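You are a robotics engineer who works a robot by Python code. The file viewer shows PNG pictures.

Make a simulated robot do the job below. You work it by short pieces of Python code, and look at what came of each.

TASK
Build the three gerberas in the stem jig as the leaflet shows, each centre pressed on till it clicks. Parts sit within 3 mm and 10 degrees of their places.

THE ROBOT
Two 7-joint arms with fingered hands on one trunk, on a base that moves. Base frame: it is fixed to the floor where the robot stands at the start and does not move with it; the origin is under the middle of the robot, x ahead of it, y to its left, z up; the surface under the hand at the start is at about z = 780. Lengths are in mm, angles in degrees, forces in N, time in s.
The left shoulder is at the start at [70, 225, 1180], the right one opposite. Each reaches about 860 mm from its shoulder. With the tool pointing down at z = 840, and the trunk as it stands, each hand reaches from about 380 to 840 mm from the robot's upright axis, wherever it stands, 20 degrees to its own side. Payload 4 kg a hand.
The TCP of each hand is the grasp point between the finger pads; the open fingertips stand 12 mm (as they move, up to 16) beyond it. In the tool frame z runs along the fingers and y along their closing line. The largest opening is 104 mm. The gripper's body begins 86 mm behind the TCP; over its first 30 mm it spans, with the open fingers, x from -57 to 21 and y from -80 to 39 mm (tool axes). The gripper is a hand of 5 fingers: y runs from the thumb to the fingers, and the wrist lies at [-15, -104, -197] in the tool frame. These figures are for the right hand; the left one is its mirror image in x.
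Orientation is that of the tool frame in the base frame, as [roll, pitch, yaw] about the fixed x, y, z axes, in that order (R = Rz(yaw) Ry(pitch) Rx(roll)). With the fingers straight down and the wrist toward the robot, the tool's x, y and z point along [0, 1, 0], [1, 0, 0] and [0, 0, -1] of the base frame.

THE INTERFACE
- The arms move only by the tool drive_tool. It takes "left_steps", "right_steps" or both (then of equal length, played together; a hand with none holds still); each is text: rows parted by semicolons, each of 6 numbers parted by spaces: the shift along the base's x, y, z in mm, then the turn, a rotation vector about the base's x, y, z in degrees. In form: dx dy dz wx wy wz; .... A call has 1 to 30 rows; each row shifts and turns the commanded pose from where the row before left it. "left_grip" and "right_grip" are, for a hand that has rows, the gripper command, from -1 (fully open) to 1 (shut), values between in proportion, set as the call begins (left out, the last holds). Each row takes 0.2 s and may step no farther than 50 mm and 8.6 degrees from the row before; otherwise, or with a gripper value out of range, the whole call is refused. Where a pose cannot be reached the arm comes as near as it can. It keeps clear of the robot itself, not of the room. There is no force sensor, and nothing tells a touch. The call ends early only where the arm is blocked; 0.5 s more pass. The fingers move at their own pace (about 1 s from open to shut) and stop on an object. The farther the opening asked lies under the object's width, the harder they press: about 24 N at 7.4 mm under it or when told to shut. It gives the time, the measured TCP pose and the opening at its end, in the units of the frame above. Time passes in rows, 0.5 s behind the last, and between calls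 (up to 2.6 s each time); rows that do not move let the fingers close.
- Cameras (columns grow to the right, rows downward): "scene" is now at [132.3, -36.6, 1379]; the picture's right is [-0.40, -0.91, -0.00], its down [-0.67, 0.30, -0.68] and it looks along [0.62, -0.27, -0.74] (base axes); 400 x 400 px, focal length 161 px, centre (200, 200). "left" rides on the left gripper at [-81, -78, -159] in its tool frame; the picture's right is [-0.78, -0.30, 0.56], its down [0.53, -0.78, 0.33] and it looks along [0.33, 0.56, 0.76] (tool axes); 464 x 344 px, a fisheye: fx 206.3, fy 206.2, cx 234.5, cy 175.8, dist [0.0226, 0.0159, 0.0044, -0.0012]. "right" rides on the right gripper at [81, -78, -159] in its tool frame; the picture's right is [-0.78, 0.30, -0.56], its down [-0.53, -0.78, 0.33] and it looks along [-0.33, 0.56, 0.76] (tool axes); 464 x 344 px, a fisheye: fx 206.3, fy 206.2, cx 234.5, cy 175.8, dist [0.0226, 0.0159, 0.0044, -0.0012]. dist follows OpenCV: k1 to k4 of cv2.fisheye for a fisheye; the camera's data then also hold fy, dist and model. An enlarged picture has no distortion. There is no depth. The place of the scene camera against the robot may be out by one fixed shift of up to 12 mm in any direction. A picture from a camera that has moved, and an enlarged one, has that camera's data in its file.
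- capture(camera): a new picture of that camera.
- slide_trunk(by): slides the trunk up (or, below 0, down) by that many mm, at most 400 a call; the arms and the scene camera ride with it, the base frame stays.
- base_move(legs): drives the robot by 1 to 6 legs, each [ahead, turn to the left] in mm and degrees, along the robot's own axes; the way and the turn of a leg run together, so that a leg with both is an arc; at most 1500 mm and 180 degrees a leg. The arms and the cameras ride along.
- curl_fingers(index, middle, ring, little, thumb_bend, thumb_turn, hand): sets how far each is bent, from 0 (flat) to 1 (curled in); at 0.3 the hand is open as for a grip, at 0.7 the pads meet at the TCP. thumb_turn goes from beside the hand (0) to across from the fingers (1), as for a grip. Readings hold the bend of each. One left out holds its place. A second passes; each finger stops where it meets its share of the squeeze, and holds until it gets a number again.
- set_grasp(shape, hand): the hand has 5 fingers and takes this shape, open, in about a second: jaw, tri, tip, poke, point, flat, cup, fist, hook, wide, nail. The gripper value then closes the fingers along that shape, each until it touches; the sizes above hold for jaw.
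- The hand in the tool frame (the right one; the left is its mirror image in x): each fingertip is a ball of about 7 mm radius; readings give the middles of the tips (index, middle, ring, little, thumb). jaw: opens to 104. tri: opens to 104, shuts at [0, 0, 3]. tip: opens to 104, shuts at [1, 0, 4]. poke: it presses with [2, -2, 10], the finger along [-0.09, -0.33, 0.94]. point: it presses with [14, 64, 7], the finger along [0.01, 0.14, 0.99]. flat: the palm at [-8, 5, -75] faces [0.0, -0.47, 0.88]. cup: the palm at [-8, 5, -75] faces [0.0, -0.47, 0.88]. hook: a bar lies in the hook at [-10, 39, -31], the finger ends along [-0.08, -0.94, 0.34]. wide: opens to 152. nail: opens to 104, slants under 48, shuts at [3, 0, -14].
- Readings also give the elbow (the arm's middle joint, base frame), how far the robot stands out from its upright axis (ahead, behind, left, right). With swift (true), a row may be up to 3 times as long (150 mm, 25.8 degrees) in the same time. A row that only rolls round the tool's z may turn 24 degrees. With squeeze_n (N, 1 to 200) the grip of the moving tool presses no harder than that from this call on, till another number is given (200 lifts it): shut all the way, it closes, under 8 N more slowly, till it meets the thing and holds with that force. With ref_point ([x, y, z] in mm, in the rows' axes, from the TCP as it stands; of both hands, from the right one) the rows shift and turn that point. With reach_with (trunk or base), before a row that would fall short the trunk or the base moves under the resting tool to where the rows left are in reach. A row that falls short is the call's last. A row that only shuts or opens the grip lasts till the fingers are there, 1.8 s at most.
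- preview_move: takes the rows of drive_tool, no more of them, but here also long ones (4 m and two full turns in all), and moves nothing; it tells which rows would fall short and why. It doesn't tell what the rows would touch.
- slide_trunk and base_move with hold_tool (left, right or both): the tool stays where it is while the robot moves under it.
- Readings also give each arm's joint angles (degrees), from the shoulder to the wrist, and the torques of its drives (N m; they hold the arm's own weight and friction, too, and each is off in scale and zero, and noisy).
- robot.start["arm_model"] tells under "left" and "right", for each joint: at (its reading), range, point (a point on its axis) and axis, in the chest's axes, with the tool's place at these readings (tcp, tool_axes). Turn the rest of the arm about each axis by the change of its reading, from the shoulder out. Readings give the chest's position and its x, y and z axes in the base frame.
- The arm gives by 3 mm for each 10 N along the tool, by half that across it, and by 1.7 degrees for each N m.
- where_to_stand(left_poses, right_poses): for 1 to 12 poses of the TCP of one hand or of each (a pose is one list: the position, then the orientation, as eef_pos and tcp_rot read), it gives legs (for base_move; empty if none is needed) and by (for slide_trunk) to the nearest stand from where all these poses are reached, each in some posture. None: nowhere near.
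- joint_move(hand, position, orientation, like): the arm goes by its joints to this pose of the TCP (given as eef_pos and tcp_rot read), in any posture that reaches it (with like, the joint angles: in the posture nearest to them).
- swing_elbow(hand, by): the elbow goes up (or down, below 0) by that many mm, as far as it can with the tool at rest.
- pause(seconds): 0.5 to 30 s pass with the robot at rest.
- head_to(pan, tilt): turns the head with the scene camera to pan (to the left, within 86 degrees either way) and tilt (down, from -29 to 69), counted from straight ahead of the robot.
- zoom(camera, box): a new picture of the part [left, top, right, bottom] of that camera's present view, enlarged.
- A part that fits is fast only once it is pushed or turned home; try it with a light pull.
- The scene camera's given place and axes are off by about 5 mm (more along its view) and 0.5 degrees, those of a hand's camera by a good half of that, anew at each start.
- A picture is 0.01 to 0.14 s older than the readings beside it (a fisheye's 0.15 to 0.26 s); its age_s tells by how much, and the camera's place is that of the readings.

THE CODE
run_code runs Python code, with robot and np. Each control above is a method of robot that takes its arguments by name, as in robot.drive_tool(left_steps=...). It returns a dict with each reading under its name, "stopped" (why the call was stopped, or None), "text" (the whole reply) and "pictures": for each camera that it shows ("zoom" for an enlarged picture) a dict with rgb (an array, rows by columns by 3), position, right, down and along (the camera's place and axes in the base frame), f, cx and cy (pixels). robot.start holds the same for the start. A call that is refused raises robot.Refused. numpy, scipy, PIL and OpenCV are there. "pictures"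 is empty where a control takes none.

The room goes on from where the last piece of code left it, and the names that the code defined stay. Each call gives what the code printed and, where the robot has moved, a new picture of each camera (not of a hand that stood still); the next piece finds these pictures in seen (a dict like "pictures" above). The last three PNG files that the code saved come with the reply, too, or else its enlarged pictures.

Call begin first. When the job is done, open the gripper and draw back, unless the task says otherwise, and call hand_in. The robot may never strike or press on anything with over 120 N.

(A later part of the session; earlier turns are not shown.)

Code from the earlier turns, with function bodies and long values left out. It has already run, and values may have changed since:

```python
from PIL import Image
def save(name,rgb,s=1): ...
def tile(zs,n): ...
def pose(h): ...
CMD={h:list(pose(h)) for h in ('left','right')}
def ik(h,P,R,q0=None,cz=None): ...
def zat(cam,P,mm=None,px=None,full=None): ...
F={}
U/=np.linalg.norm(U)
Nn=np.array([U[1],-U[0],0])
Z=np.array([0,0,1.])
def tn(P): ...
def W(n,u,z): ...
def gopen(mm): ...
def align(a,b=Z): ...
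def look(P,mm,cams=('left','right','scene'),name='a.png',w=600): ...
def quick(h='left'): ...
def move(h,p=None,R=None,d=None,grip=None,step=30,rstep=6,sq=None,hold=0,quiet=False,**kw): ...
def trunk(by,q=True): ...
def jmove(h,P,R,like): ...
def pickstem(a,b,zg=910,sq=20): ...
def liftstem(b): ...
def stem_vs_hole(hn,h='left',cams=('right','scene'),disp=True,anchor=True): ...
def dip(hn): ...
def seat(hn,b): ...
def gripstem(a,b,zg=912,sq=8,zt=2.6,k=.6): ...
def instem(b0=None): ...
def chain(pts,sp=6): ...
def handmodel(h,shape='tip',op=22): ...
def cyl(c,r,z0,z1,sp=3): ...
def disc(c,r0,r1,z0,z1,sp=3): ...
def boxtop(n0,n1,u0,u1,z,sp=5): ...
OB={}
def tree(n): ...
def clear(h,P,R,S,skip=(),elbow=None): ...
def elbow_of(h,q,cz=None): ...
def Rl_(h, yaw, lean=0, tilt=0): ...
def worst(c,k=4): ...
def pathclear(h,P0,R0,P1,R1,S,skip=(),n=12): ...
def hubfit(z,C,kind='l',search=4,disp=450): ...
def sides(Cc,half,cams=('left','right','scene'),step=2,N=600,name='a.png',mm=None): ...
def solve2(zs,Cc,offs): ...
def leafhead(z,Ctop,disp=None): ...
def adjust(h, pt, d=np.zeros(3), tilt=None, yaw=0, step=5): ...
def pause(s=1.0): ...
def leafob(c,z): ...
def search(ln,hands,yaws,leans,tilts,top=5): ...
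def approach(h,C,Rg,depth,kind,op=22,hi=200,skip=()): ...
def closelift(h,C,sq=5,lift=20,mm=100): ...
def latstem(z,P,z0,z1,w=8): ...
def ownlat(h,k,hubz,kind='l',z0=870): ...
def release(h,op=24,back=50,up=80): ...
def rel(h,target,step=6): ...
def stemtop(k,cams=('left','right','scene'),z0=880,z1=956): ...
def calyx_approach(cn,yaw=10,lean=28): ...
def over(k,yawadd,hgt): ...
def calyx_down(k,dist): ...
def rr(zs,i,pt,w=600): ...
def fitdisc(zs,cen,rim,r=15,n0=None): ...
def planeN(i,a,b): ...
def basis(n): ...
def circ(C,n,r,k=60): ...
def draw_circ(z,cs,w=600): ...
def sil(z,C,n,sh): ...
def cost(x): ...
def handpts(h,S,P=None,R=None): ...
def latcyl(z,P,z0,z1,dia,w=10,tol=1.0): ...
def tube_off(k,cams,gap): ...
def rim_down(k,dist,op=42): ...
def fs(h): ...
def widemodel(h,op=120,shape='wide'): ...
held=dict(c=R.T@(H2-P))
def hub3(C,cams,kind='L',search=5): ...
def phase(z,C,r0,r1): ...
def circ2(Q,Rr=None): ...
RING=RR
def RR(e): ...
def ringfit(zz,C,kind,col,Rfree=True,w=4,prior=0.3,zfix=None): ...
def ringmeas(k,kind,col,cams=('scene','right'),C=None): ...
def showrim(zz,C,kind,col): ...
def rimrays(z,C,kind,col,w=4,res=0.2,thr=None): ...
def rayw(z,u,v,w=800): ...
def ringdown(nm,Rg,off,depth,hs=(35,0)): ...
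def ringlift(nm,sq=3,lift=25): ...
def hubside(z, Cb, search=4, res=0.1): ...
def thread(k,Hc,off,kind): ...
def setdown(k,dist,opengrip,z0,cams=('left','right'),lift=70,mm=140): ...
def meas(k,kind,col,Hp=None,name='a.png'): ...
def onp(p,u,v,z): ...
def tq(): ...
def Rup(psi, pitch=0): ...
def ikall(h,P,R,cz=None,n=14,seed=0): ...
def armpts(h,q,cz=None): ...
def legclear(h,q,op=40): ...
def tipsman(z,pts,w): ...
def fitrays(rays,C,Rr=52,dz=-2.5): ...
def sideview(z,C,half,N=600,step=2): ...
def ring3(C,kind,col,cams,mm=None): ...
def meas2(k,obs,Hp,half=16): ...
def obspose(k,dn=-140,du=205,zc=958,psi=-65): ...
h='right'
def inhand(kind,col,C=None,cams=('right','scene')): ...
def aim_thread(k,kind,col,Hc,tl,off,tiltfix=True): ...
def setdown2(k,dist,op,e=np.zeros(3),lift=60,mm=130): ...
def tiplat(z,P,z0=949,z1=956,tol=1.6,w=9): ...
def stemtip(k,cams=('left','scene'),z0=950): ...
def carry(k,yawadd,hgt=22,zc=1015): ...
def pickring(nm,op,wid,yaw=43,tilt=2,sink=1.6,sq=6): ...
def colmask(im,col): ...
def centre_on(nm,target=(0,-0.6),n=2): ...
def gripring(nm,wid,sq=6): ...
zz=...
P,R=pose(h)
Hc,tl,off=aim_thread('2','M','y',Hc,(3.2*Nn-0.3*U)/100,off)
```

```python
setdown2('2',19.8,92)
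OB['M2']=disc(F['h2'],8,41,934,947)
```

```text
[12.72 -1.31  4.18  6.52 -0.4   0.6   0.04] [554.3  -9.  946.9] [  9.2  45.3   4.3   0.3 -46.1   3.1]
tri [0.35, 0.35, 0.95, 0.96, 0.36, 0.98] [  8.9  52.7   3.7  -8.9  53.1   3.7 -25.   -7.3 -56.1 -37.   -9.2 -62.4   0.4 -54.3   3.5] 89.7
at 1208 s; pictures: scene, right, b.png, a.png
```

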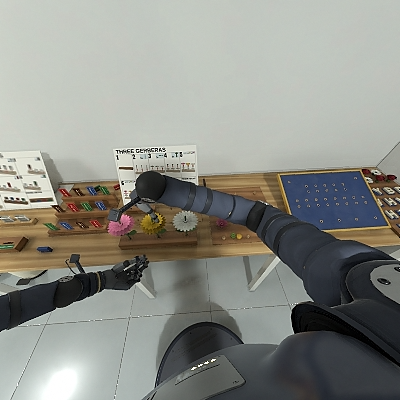

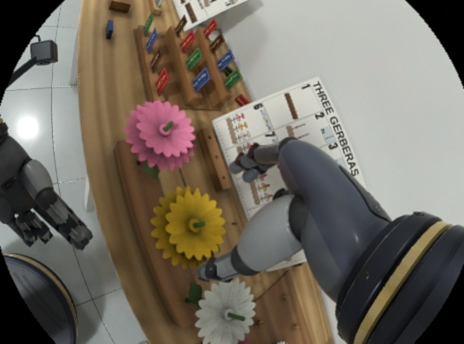

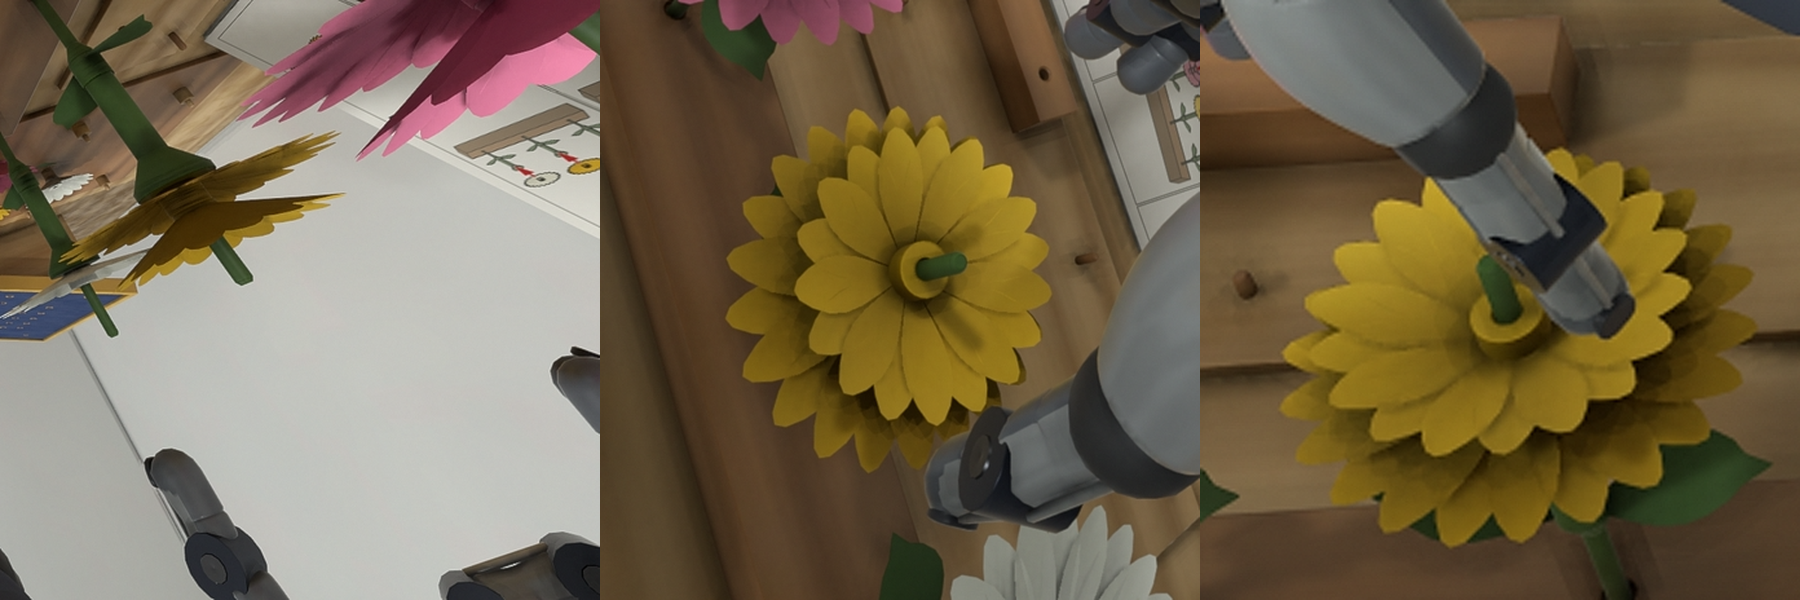

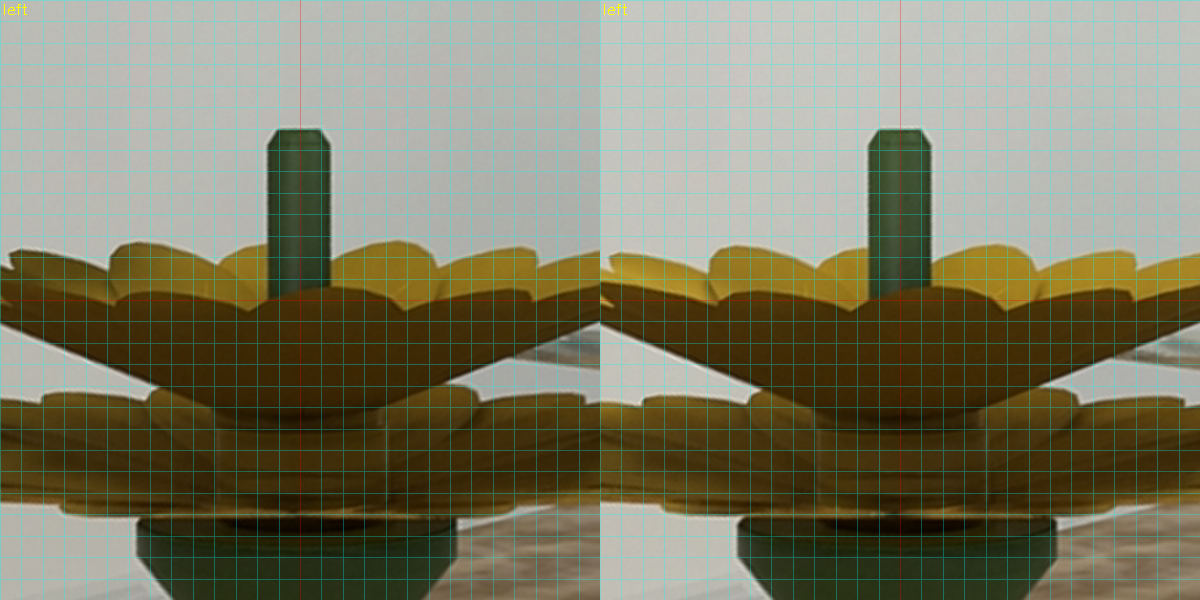

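```python
def pickring(nm,op,wid,yaw=43,tilt=2,sink=1.6,sq=6):
    kind,col=nm
    Rg=Rl_('right',yaw,0,tilt)
    move(h,np.r_[CMD[h][0][:2],max(CMD[h][0][2],1015)],grip=gopen(op),quiet=True)
    move(h,np.r_[F[nm][:2],1015],Rg,step=30,rstep=4,quiet=True); move(h,F[nm]+Z*80,step=25)
    zs=ringdown(nm,Rg,[0,0,3.4],-(RING[kind][1]-sink),hs=(32,0))
    centre_on(nm,n=1)
    return gripring(nm,wid,sq)
P,R=obspose('3',psi=-58,dn=-150); move('left',P,R,step=20,rstep=4)
Hc,tl=pickring('Mw',96,75)
stemtip('3')
```

```text
left t 1209.5 pos [396.1 -55.4 879.9] err [ 1.06  0.75 -0.1 ] rerr [-0.   -0.    0.14] open 21.4 q [  68.   35. -119.  111.    4.  -13. -124.]
right t 1215.3 pos [ 556.6 -443.4  887.1] err [ 0.59 -0.37 -0.7 ] rerr [-0.3   0.2   0.14] open 93.9 q [ 25.  63. -31.  82.  80. -47. -23.]
hub in own cam [-0.48  0.3   0.  ] 0.3
corr [-1.74 -0.91  0.79]
corr [-0.46  0.83  0.99]
miss [-0.11 -0.28  0.91]
[9.13 7.66 4.79 5.22 0.23 0.74 0.07] [ 555.7 -443.3  816.7] [  9.3  54.8   3.8   0.4 -56.1   3.1]
hub in tool [ 2.2 -0.7  8.9] 0.29
hub in tool [-1.3  0.8  8.2] 0.28
t 1224.4 c [-4.4  3.1  8.2] tilt% [12.68 -2.6 ] tips y [ 44.1  43.7 -46.1] open 72.0 dR -0.01 rms 0.08 4
t 1228.1 c [-5.9  4.   8.2] tilt% [15.71 -6.94] tips y [ 44.1  43.7 -46.1] open 71.8 dR -0.00 rms 0.12 4
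t 1232.1 c [-0.7  2.2  8.2] tilt% [6.87 5.92] tips y [ 44.1  43.7 -46.1] open 71.8 dR -0.04 rms 0.73 6
t 1236.1 c [-0.7  2.   8.2] tilt% [7.35 5.67] tips y [ 44.1  43.7 -46.1] open 71.8 dR 0.04 rms 0.30 7
left -1.4249999999998202 12; scene 4.650000000000064 12; top-hole [ 4.72 -4.11]
at 1236 s; pictures: scene, right, left, a.png
```

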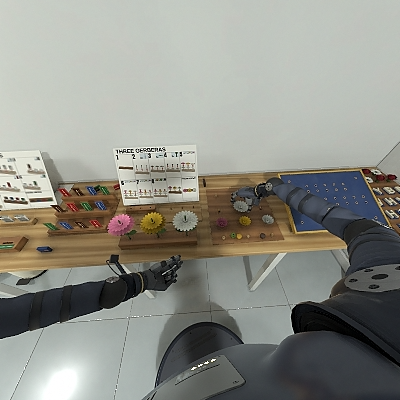

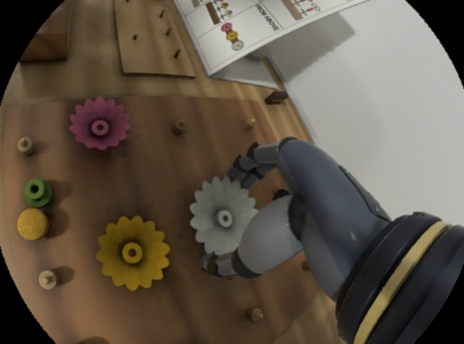

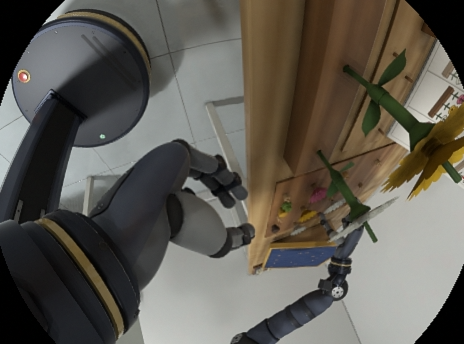

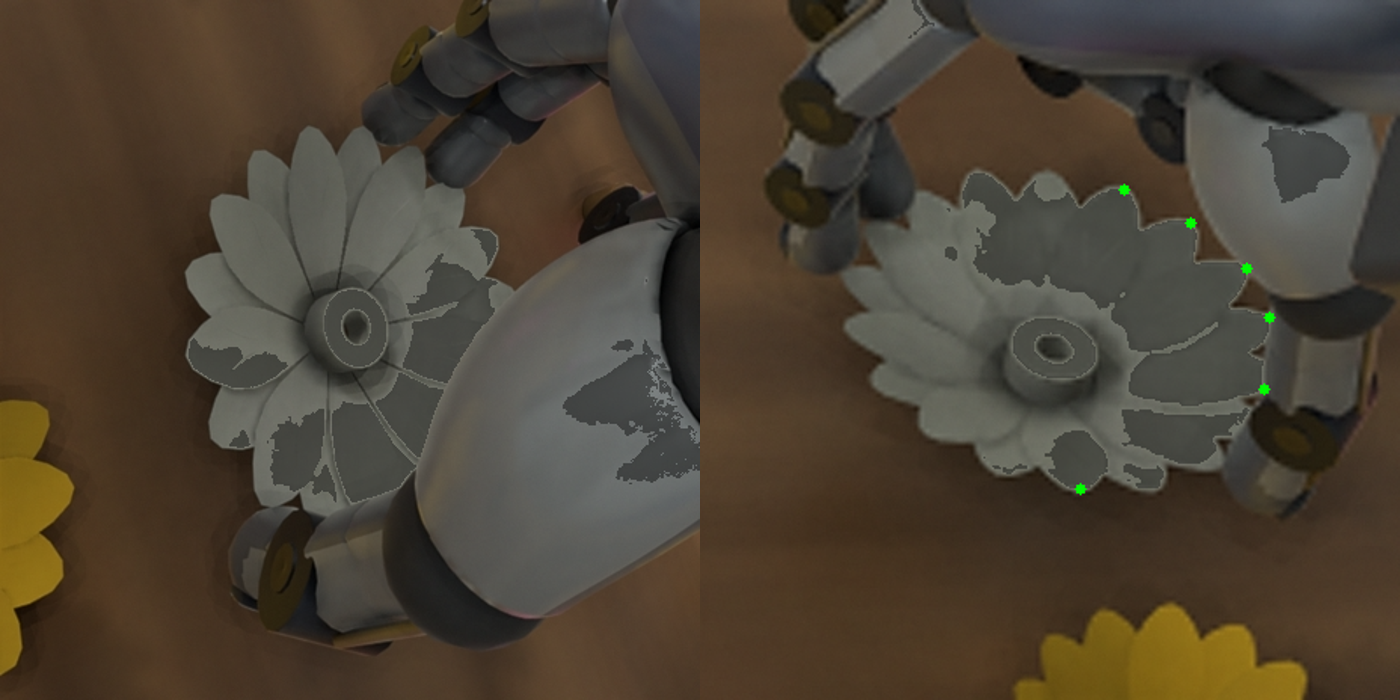

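```python
def colmask(im,col):
    im=im.astype(float); r,g,b=im[...,0],im[...,1],im[...,2]; s=r+g+b+1
    if col=='p': return ((r-g)/s>0.1)&((b-g)/s>0.0)
    if col=='y': return ((r-b)/s>0.28)&((g-b)/s>0.205)&(g/(r+1)>0.73)
    if col=='w': return (s>170)&((g-b)/s>0.004)&((r-g)/s<0.018)&((g-b)/s<0.08)
held['c']=np.array([-1,0,7.5])
Hc,tl,zz=inhand('M','w')
move(h,d=Z*8,step=2,quiet=True); pause(1)
for i in range(2):
    Hc,tl,zz=inhand('M','w')
    if i<1: pause(5)
showrim(zz,Hc,'M','w')
```

```text
t 1236.1 c [-4.1 -1.2  9.1] tilt% [ 7.04 -5.92] tips y [ 44.1  43.7 -46.1] open 71.8 dR 1.86 rms 1.53 33
t 1238.3 c [-4.1 -1.5  9.2] tilt% [ 6.66 -6.17] tips y [ 44.1  43.7 -46.1] open 71.8 dR 1.61 rms 0.99 26
t 1243.3 c [-4.3 -1.6  9.1] tilt% [ 7.45 -5.17] tips y [ 44.1  43.7 -46.1] open 71.8 dR 1.77 rms 1.14 32
at 1243 s; pictures: scene, right, left, a.png
```

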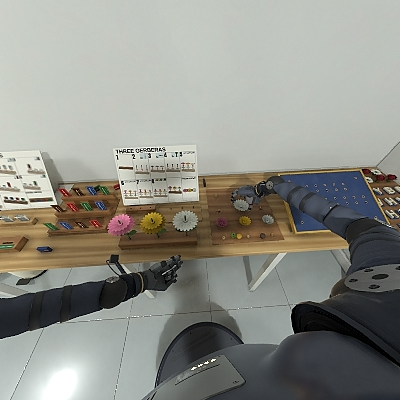

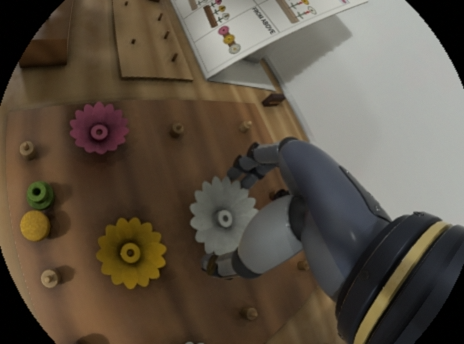

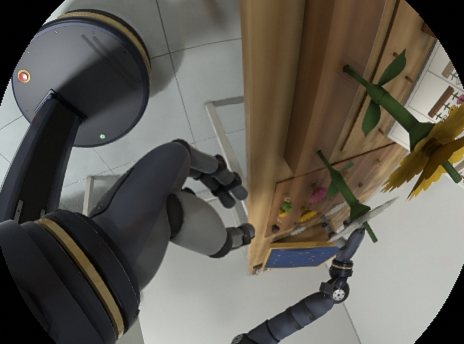

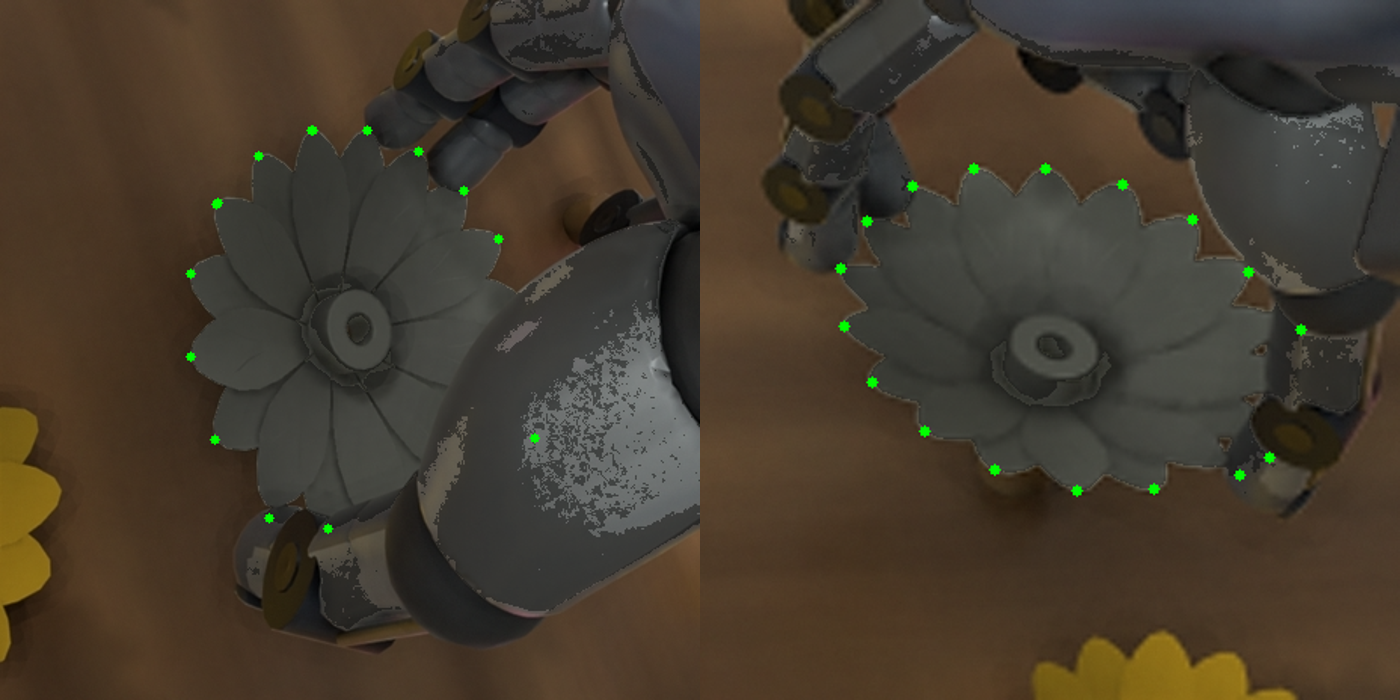

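```python
held['c']=np.array([-2,0,7.5]); OB.pop('Mw',None)
move(h,d=Z*40,step=8,quiet=True)
adjust(h,pose(h)[0]+pose(h)[1]@held['c'],tilt=(6*Nn-6.5*U)/100)
carry('3',0)
Hc,off=meas2('3','left',pose(h)[0]+pose(h)[1]@held['c'])
zs=look(Hc,120,name='b.png')
```

```text
right miss [-0.43  1.06 -0.59]
right t 1255.0 pos [ 513.6 -130.   987.7] err [ 0.53 -0.42 -1.78] rerr [0.02 0.09 0.03] open 75.9 q [ 42.  39. -48. 120.  34. -84.  33.]
tri [0.41, 0.41, 0.95, 0.96, 0.4, 0.99] [  8.9  44.1   4.2  -9.2  44.1   4.2 -25.2  -7.2 -56.2 -35.2  -7.5 -62.4  -0.1 -44.9   2.7] 75.9
side: hub 0.25 stem 0.02 gap 12.4 tilt 0.0 | scene hub -2.36 sc 0.06 off [-1.86  2.17] scene hub [ 2.65  2.67 21.36]
at 1255 s; pictures: scene, right, left, a.png, b.png
```

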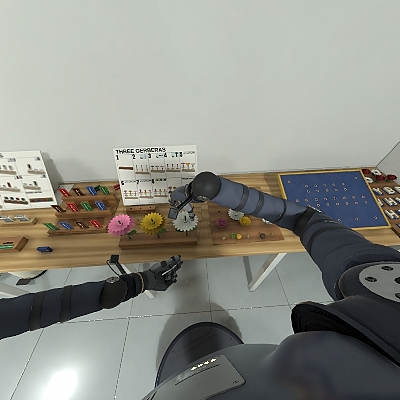

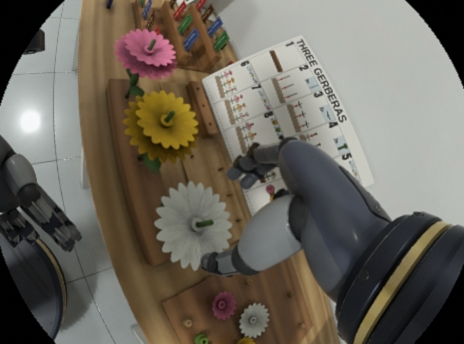

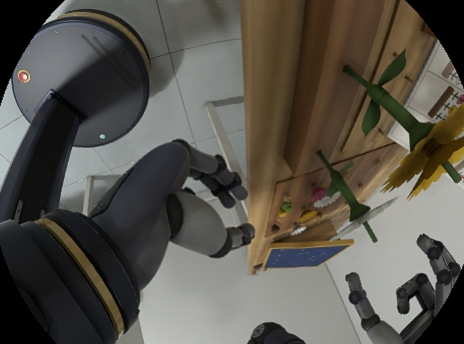

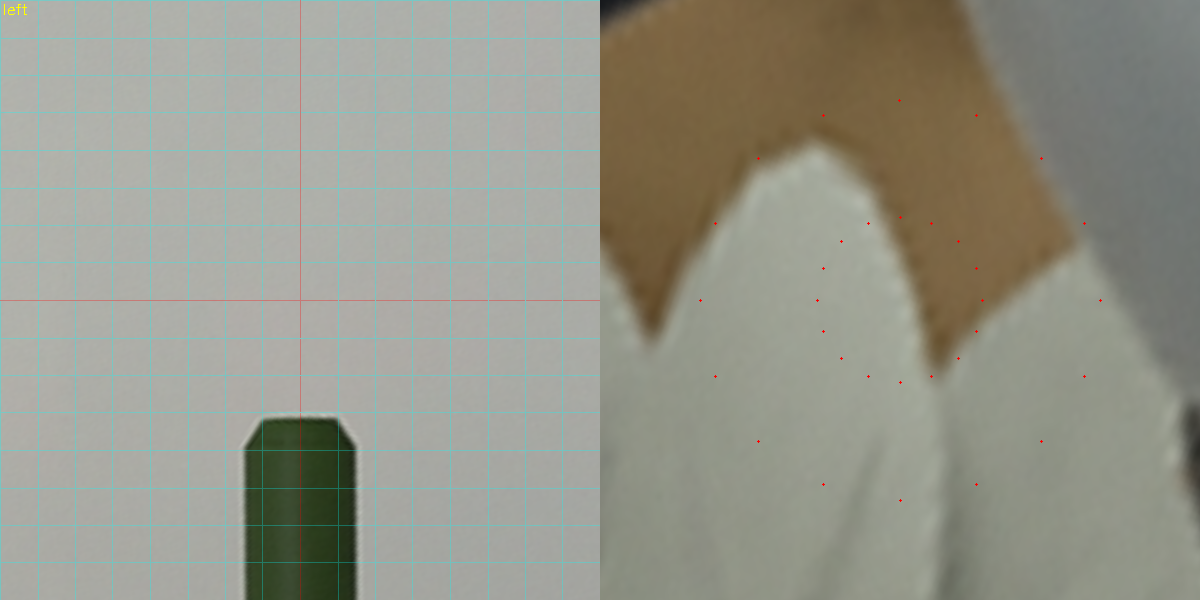

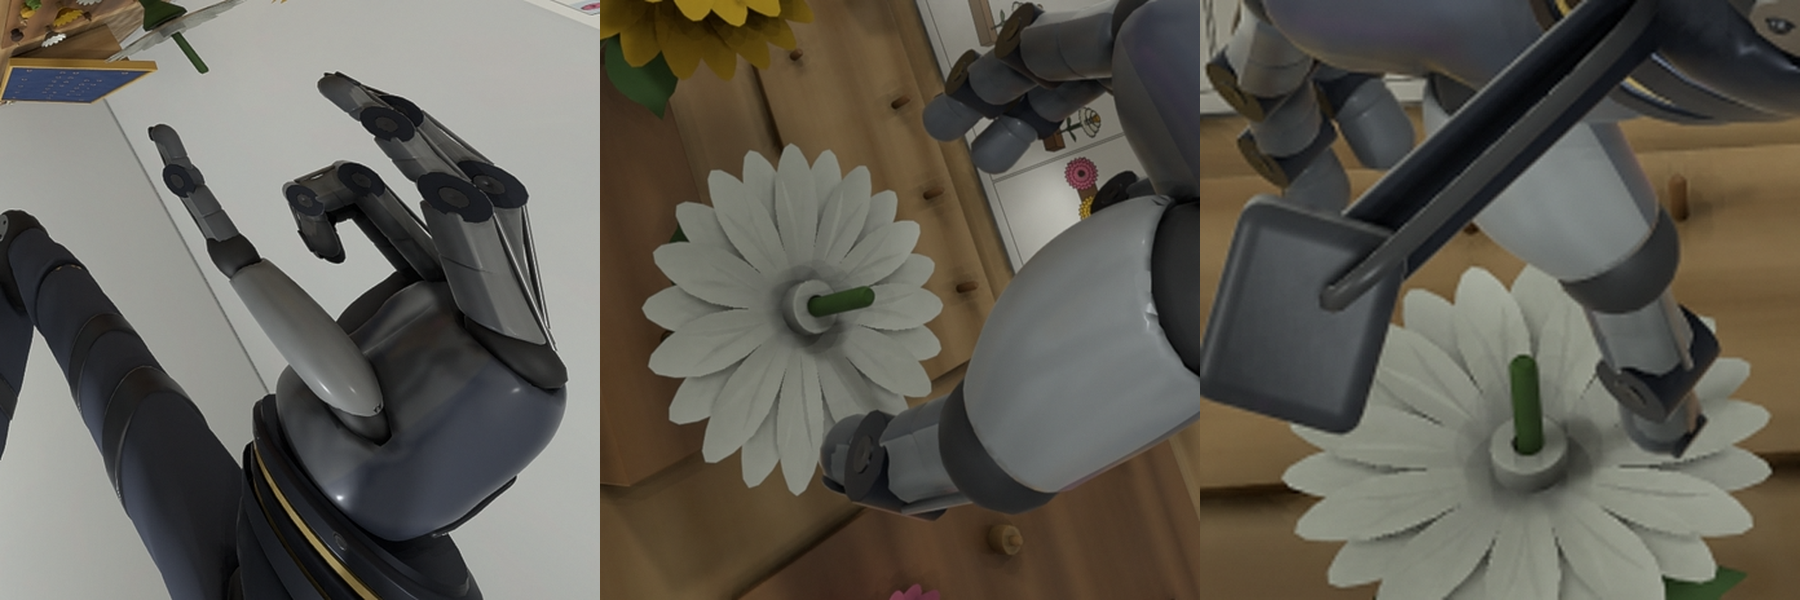

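```python
move(h,d=Z*30,quiet=True); move(h,W(660,-200,960)+Z*55,Rl_('right',30,0,0),step=25,rstep=4,grip=gopen(96),quiet=True); move(h,W(680,-230,930)); pause(0.8)
zs=look(W(600,-200,800),260,cams=('right','scene'),w=850)
```

```text
right t 1259.8 pos [ 559.5 -451.4  927.6] err [ 0.24 -1.37 -2.4 ] rerr [ 0.05  0.31 -0.06] open 95.3 q [ 27.  65. -29.  88.  68. -53.   1.]
at 1261 s; pictures: scene, right, left, a.png
```

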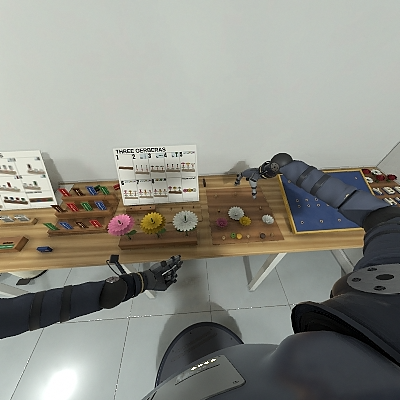

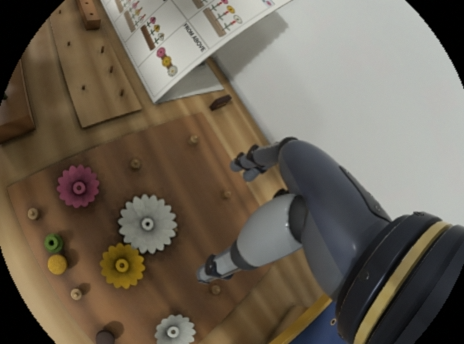

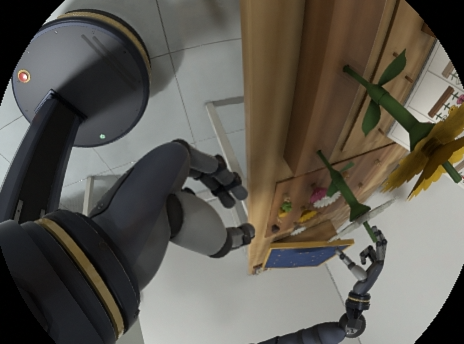

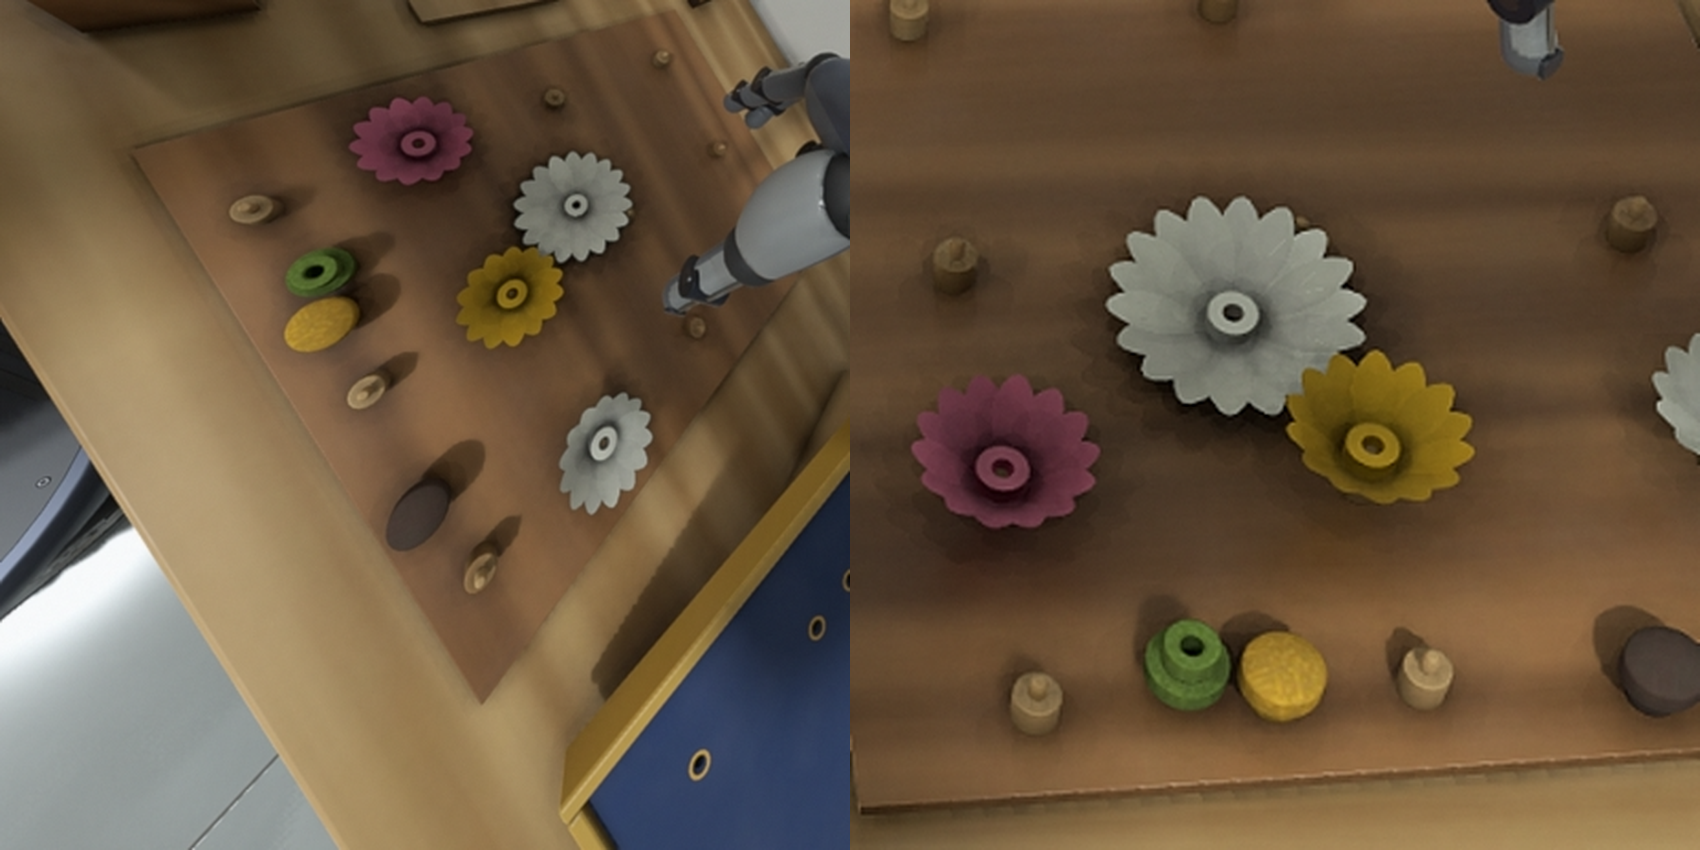

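```python
o,d=rayw(zs[1],1234-850,312,850); C=o+d*(797-o[2])/d[2]; print(tn(C))
zz={c:zat(c,C,mm=115) for c in ('right','scene')}
Hc,tl=ringfit(zz,C,'M','w',w=6); Hc,tl=ringfit(zz,Hc,'M','w',w=6); print(tn(Hc)); showrim(zz,Hc,'M','w')
Hm,e=hub3(Hc,('right','scene')); print(tn(Hm),e)
OB['pegs']=[p for n_ in (789.5,674.5,515) for u_ in (-112.5,-224.5,-336.4) for p in cyl(W(n_,u_,0),7,787,799,3)+cyl(W(n_,u_,0),2.8,799,807,2)]
for yaw in (45,60,75,90):
    Rg=Rl_('right',yaw,0,2); Pg=Hc+Z*(6.2-4.5)-Rg@[0,0,3.4]
    q=ik(h,Pg,Rg); print(yaw,q,worst(clear(h,Pg,Rg,widemodel(h,92,'tri'),elbow=elbow_of(h,q[0]))))
```

```text
[ 646.33 -197.81  797.  ]
ringfit n 42 d [-1.36  0.76  1.24] tilt% [-11.08   4.84] dR 0.14 rms 1.00
ringfit n 42 d [-0.03 -0.04 -0.01] tilt% [-11.44   4.81] dR 0.14 rms 1.02
[ 644.94 -197.09  798.23]
right [0.09 0.19 0.  ] 0.32
scene [-0.12 -0.1   0.  ] 0.26
[ 644.93 -197.05  798.22] [0.18 0.18]
45 (array([ 14.,  52., -23.,  80.,  72., -44., -28.]), 0.0, 64) [('Sy', -8.1), ('table', 6.5), ('pegs', 27.3), ('Sw', 63.7)]
60 (array([ 18.,  48., -19.,  72.,  82., -55., -53.]), 0.0, 60) [('Sy', 3.5), ('table', 6.5), ('pegs', 22.0), ('Sp', 51.2)]
75 (array([ 25.,  47., -24.,  63.,  90., -64., -72.]), 0.0, 51) [('table', 6.5), ('Sy', 17.7), ('pegs', 22.5), ('Sp', 36.5)]
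90 (array([ 35.,  46., -33.,  52.,  96., -73., -89.]), 0.0, 42) [('table', 6.5), ('Sp', 23.2), ('pegs', 23.9), ('Sy', 31.5)]
at 1261 s; pictures: a.png
```

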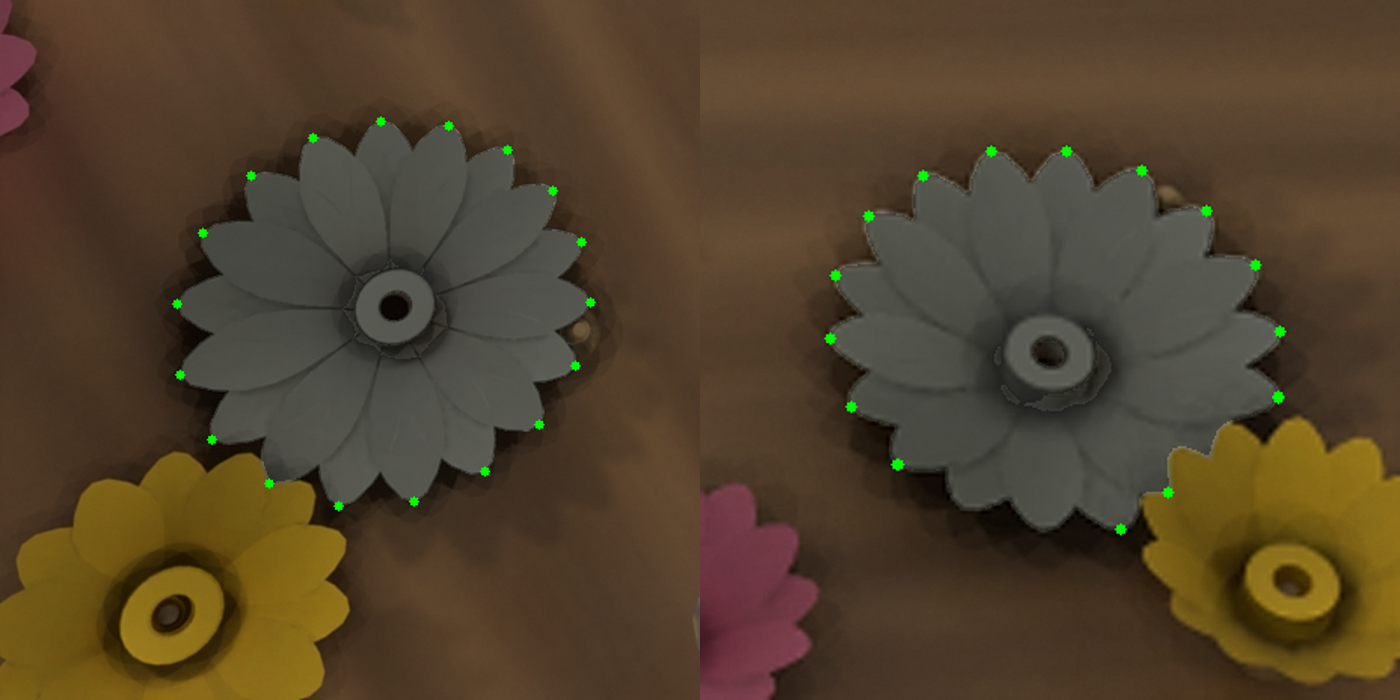

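```python
nn_=np.r_[tl[:2],1]; nn_/=np.linalg.norm(nn_); F['Mw']=Hm.copy()
Rg=align(nn_)@Rl_('right',75,0,2); print(-Rg[:,2],nn_)
Pg=Hm+nn_*(6.2-4.5)-Rg@[0,-0.3,3.4]
q=ik(h,Pg,Rg); print(q,worst(clear(h,Pg,Rg,widemodel(h,92,'tri'),elbow=elbow_of(h,q[0]))))
move(h,Pg+Z*70,Rg,grip=gopen(94),step=15,rstep=4); rel(h,Pg+Z*25,step=8)
P,R=pose(h); Hh,sc,d=hubfit(zat(h,Hm,mm=50),Hm,'L',5); print(tn(Hh-Hm))
e=Pg+Z*25+(Hh-Hm)*0.7-pose(h)[0]; move(h,d=e-Z*25,step=4,quiet=True); pause(0.6); tq()
P,R=pose(h); Hh,sc,d=hubfit(zat(h,Hm,mm=50),Hm,'L',5); print('hub in tool',R.T@(Hh-P),R.T@(Hm-P))
zs=look(Hm,130,cams=('right','scene'),w=700)
```

```text
[-0.11  0.06  0.99] [-0.09  0.08  0.99]
(array([ 20.,  49., -21.,  71.,  85., -58., -70.]), 0.0, 57) [('table', 7.4), ('Sy', 15.2), ('pegs', 21.9), ('Sp', 33.3)]
right t 1263.4 pos [ 539.  -407.4  873.6] err [ 1.68 -0.96  0.31] rerr [ 0.14 -0.09  0.1 ] open 92.2 q [ 25.  59. -30.  80.  92. -57. -62.]
right miss [-0.12  0.   -1.39]
[-1.46  0.05  0.  ]
[9.68 6.9  4.28 5.51 0.39 0.45 0.07] [ 538.2 -406.2  804.6] [  9.3  53.5   4.3  -0.1 -55.5   2.8]
hub in tool [ 1.73 -1.13  6.2 ] [ 0.73 -1.1   6.32]
at 1268 s; pictures: scene, right, left, a.png
```

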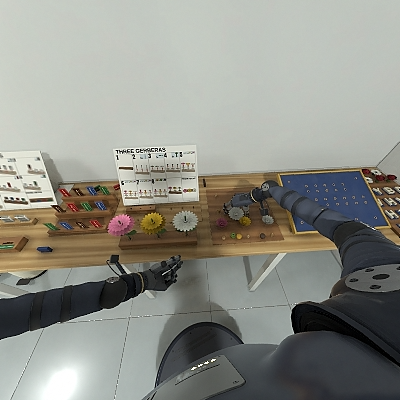

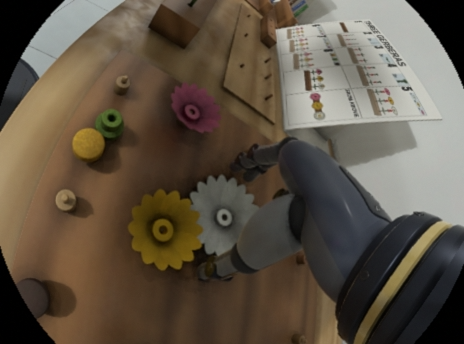

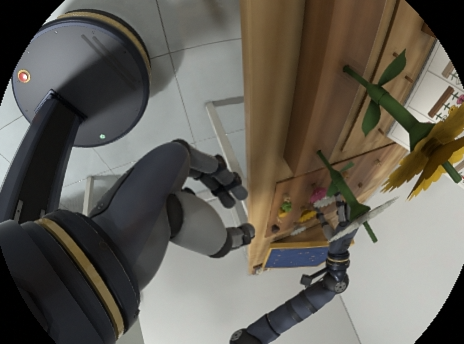

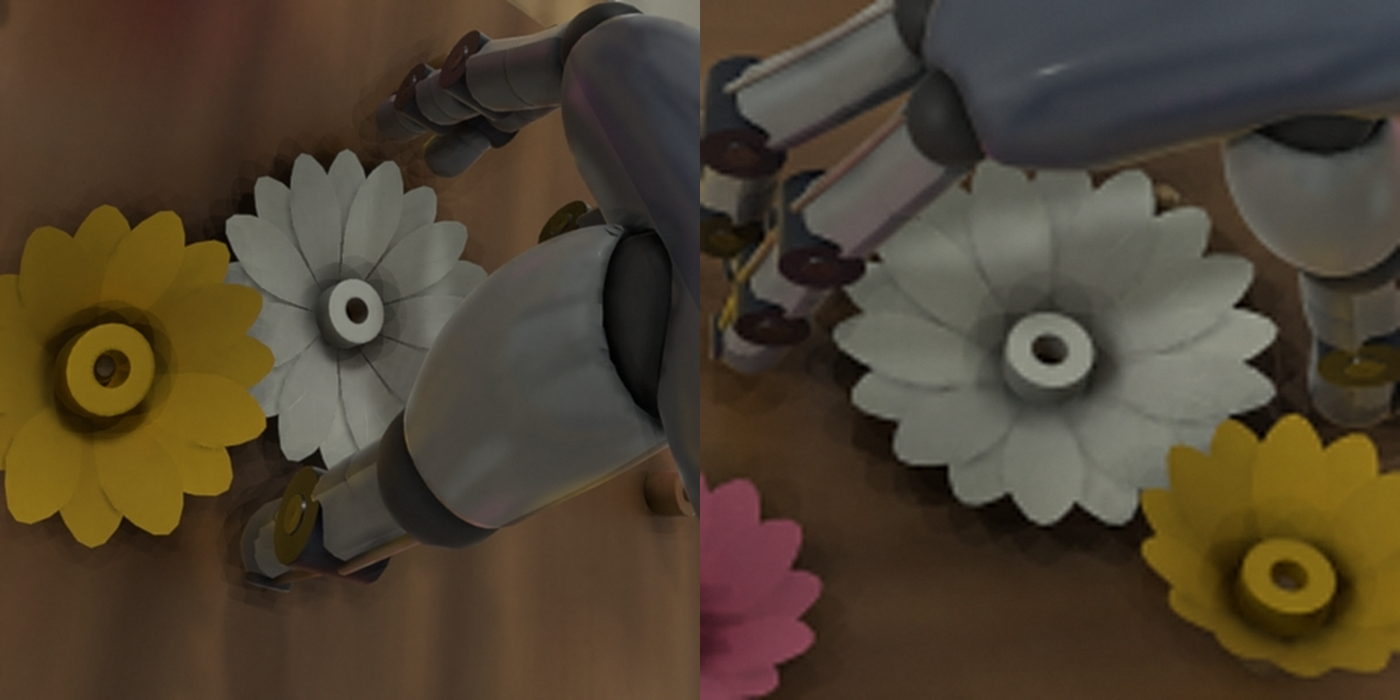

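```python
move(h,d=Rg@[1.0,-0.4,1.0],step=2,quiet=True); pause(0.5)
move(h,grip=gopen(72),sq=5,hold=5,quiet=True); pause(1.0)
P,R=pose(h); held.clear(); held.update(c=np.array([0,-1,5.3])); Hc,tl,zz=inhand('M','w')
move(h,d=Z*3,step=2,quiet=True); move(h,d=7*Nn+9*U+Z*2,step=3,quiet=True); move(h,d=Z*22,step=5,quiet=True); pause(1)
Hc,tl,zz=inhand('M','w'); pause(4); Hc,tl,zz=inhand('M','w'); showrim(zz,Hc,'M','w')
```

```text
t 1272.3 c [-0.6 -3.1  3.6] tilt% [-4.22 12.99] tips y [ 44.3  43.5 -46.3] open 72.5 dR -0.28 rms 1.16 21
t 1277.2 c [-2.7 -1.3  3.3] tilt% [-7.93 13.38] tips y [ 42.7  43.1 -45. ] open 75.0 dR -0.66 rms 0.70 21
t 1281.2 c [-2.9 -0.9  3.2] tilt% [-4.07  9.24] tips y [ 42.7  43.1 -44.7] open 71.4 dR -0.61 rms 0.92 16
at 1281 s; pictures: scene, right, left, a.png
```

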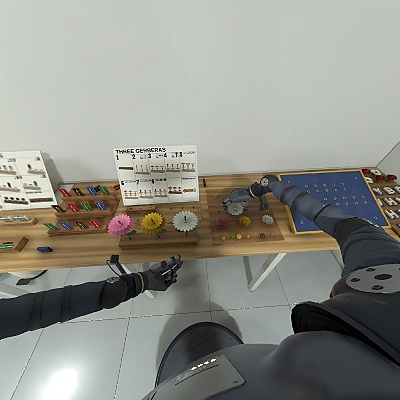

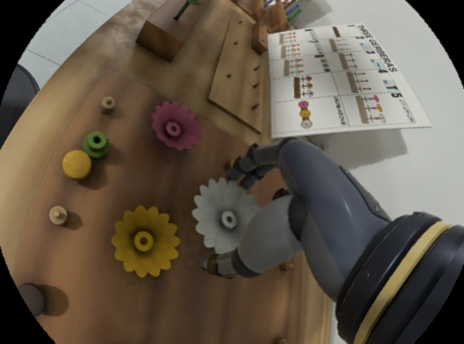

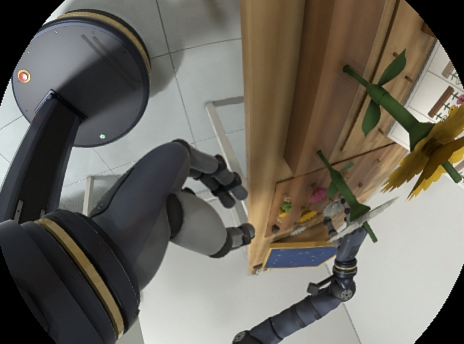

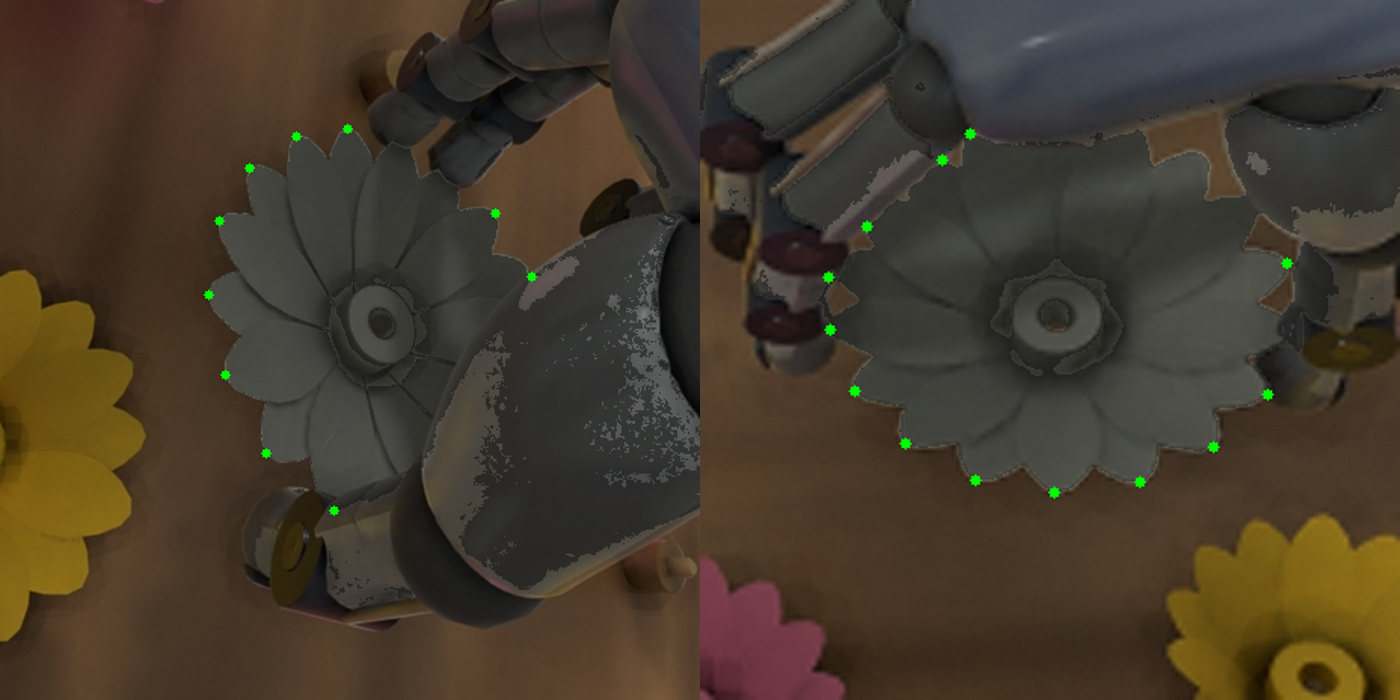

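```python
move(h,sq=12,hold=2,quiet=True); move(h,d=70*Nn+25*U+Z*5,step=10,quiet=True); pause(2)
ims=[]
def snap():
    P,R=pose(h); z=zat(h,P+R@[0,0,3],mm=105); ims.append(np.array(Image.fromarray(z['rgb']).resize((450,450)))); fs(h)
snap(); pause(5); snap()
for i in range(2):
    move(h,d=Z*30,step=30,quiet=True); move(h,d=-Z*30,step=30,quiet=True); move(h,d=U*30,step=30,quiet=True); move(h,d=-U*30,step=30,quiet=True)
    move(h,d=Nn*30,step=30,quiet=True); move(h,d=-Nn*30,step=30,quiet=True); pause(0.5); snap()
save('b.png',tile(ims,4))
Hc,tl,zz=inhand('M','w'); showrim(zz,Hc,'M','w')
```

```text
tri [0.42, 0.42, 0.96, 0.97, 0.43, 0.99] [  9.4  42.7   4.3  -8.6  43.1   4.  -25.8  -7.5 -56.1 -36.   -7.4 -62.7   0.1 -44.7   3.1] 71.4
tri [0.42, 0.42, 0.96, 0.97, 0.43, 0.99] [  9.4  42.7   4.3  -8.6  43.1   4.  -25.8  -7.5 -56.1 -36.   -7.4 -62.7   0.1 -44.7   3.1] 71.4
tri [0.42, 0.42, 0.96, 0.97, 0.43, 0.99] [  9.4  42.7   4.3  -8.6  43.1   4.  -25.8  -7.5 -56.1 -36.   -7.4 -62.7   0.1 -44.7   3.1] 71.4
tri [0.42, 0.42, 0.96, 0.97, 0.43, 0.99] [  9.4  42.7   4.3  -8.6  43.1   4.  -25.8  -7.5 -56.1 -36.   -7.4 -62.7   0.1 -44.7   3.1] 71.4
t 1301.3 c [-0.3 -1.   1.9] tilt% [-3.85 10.74] tips y [ 42.7  43.1 -44.7] open 71.4 dR -0.77 rms 1.79 23
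at 1301 s; pictures: scene, right, left, b.png, a.png
```

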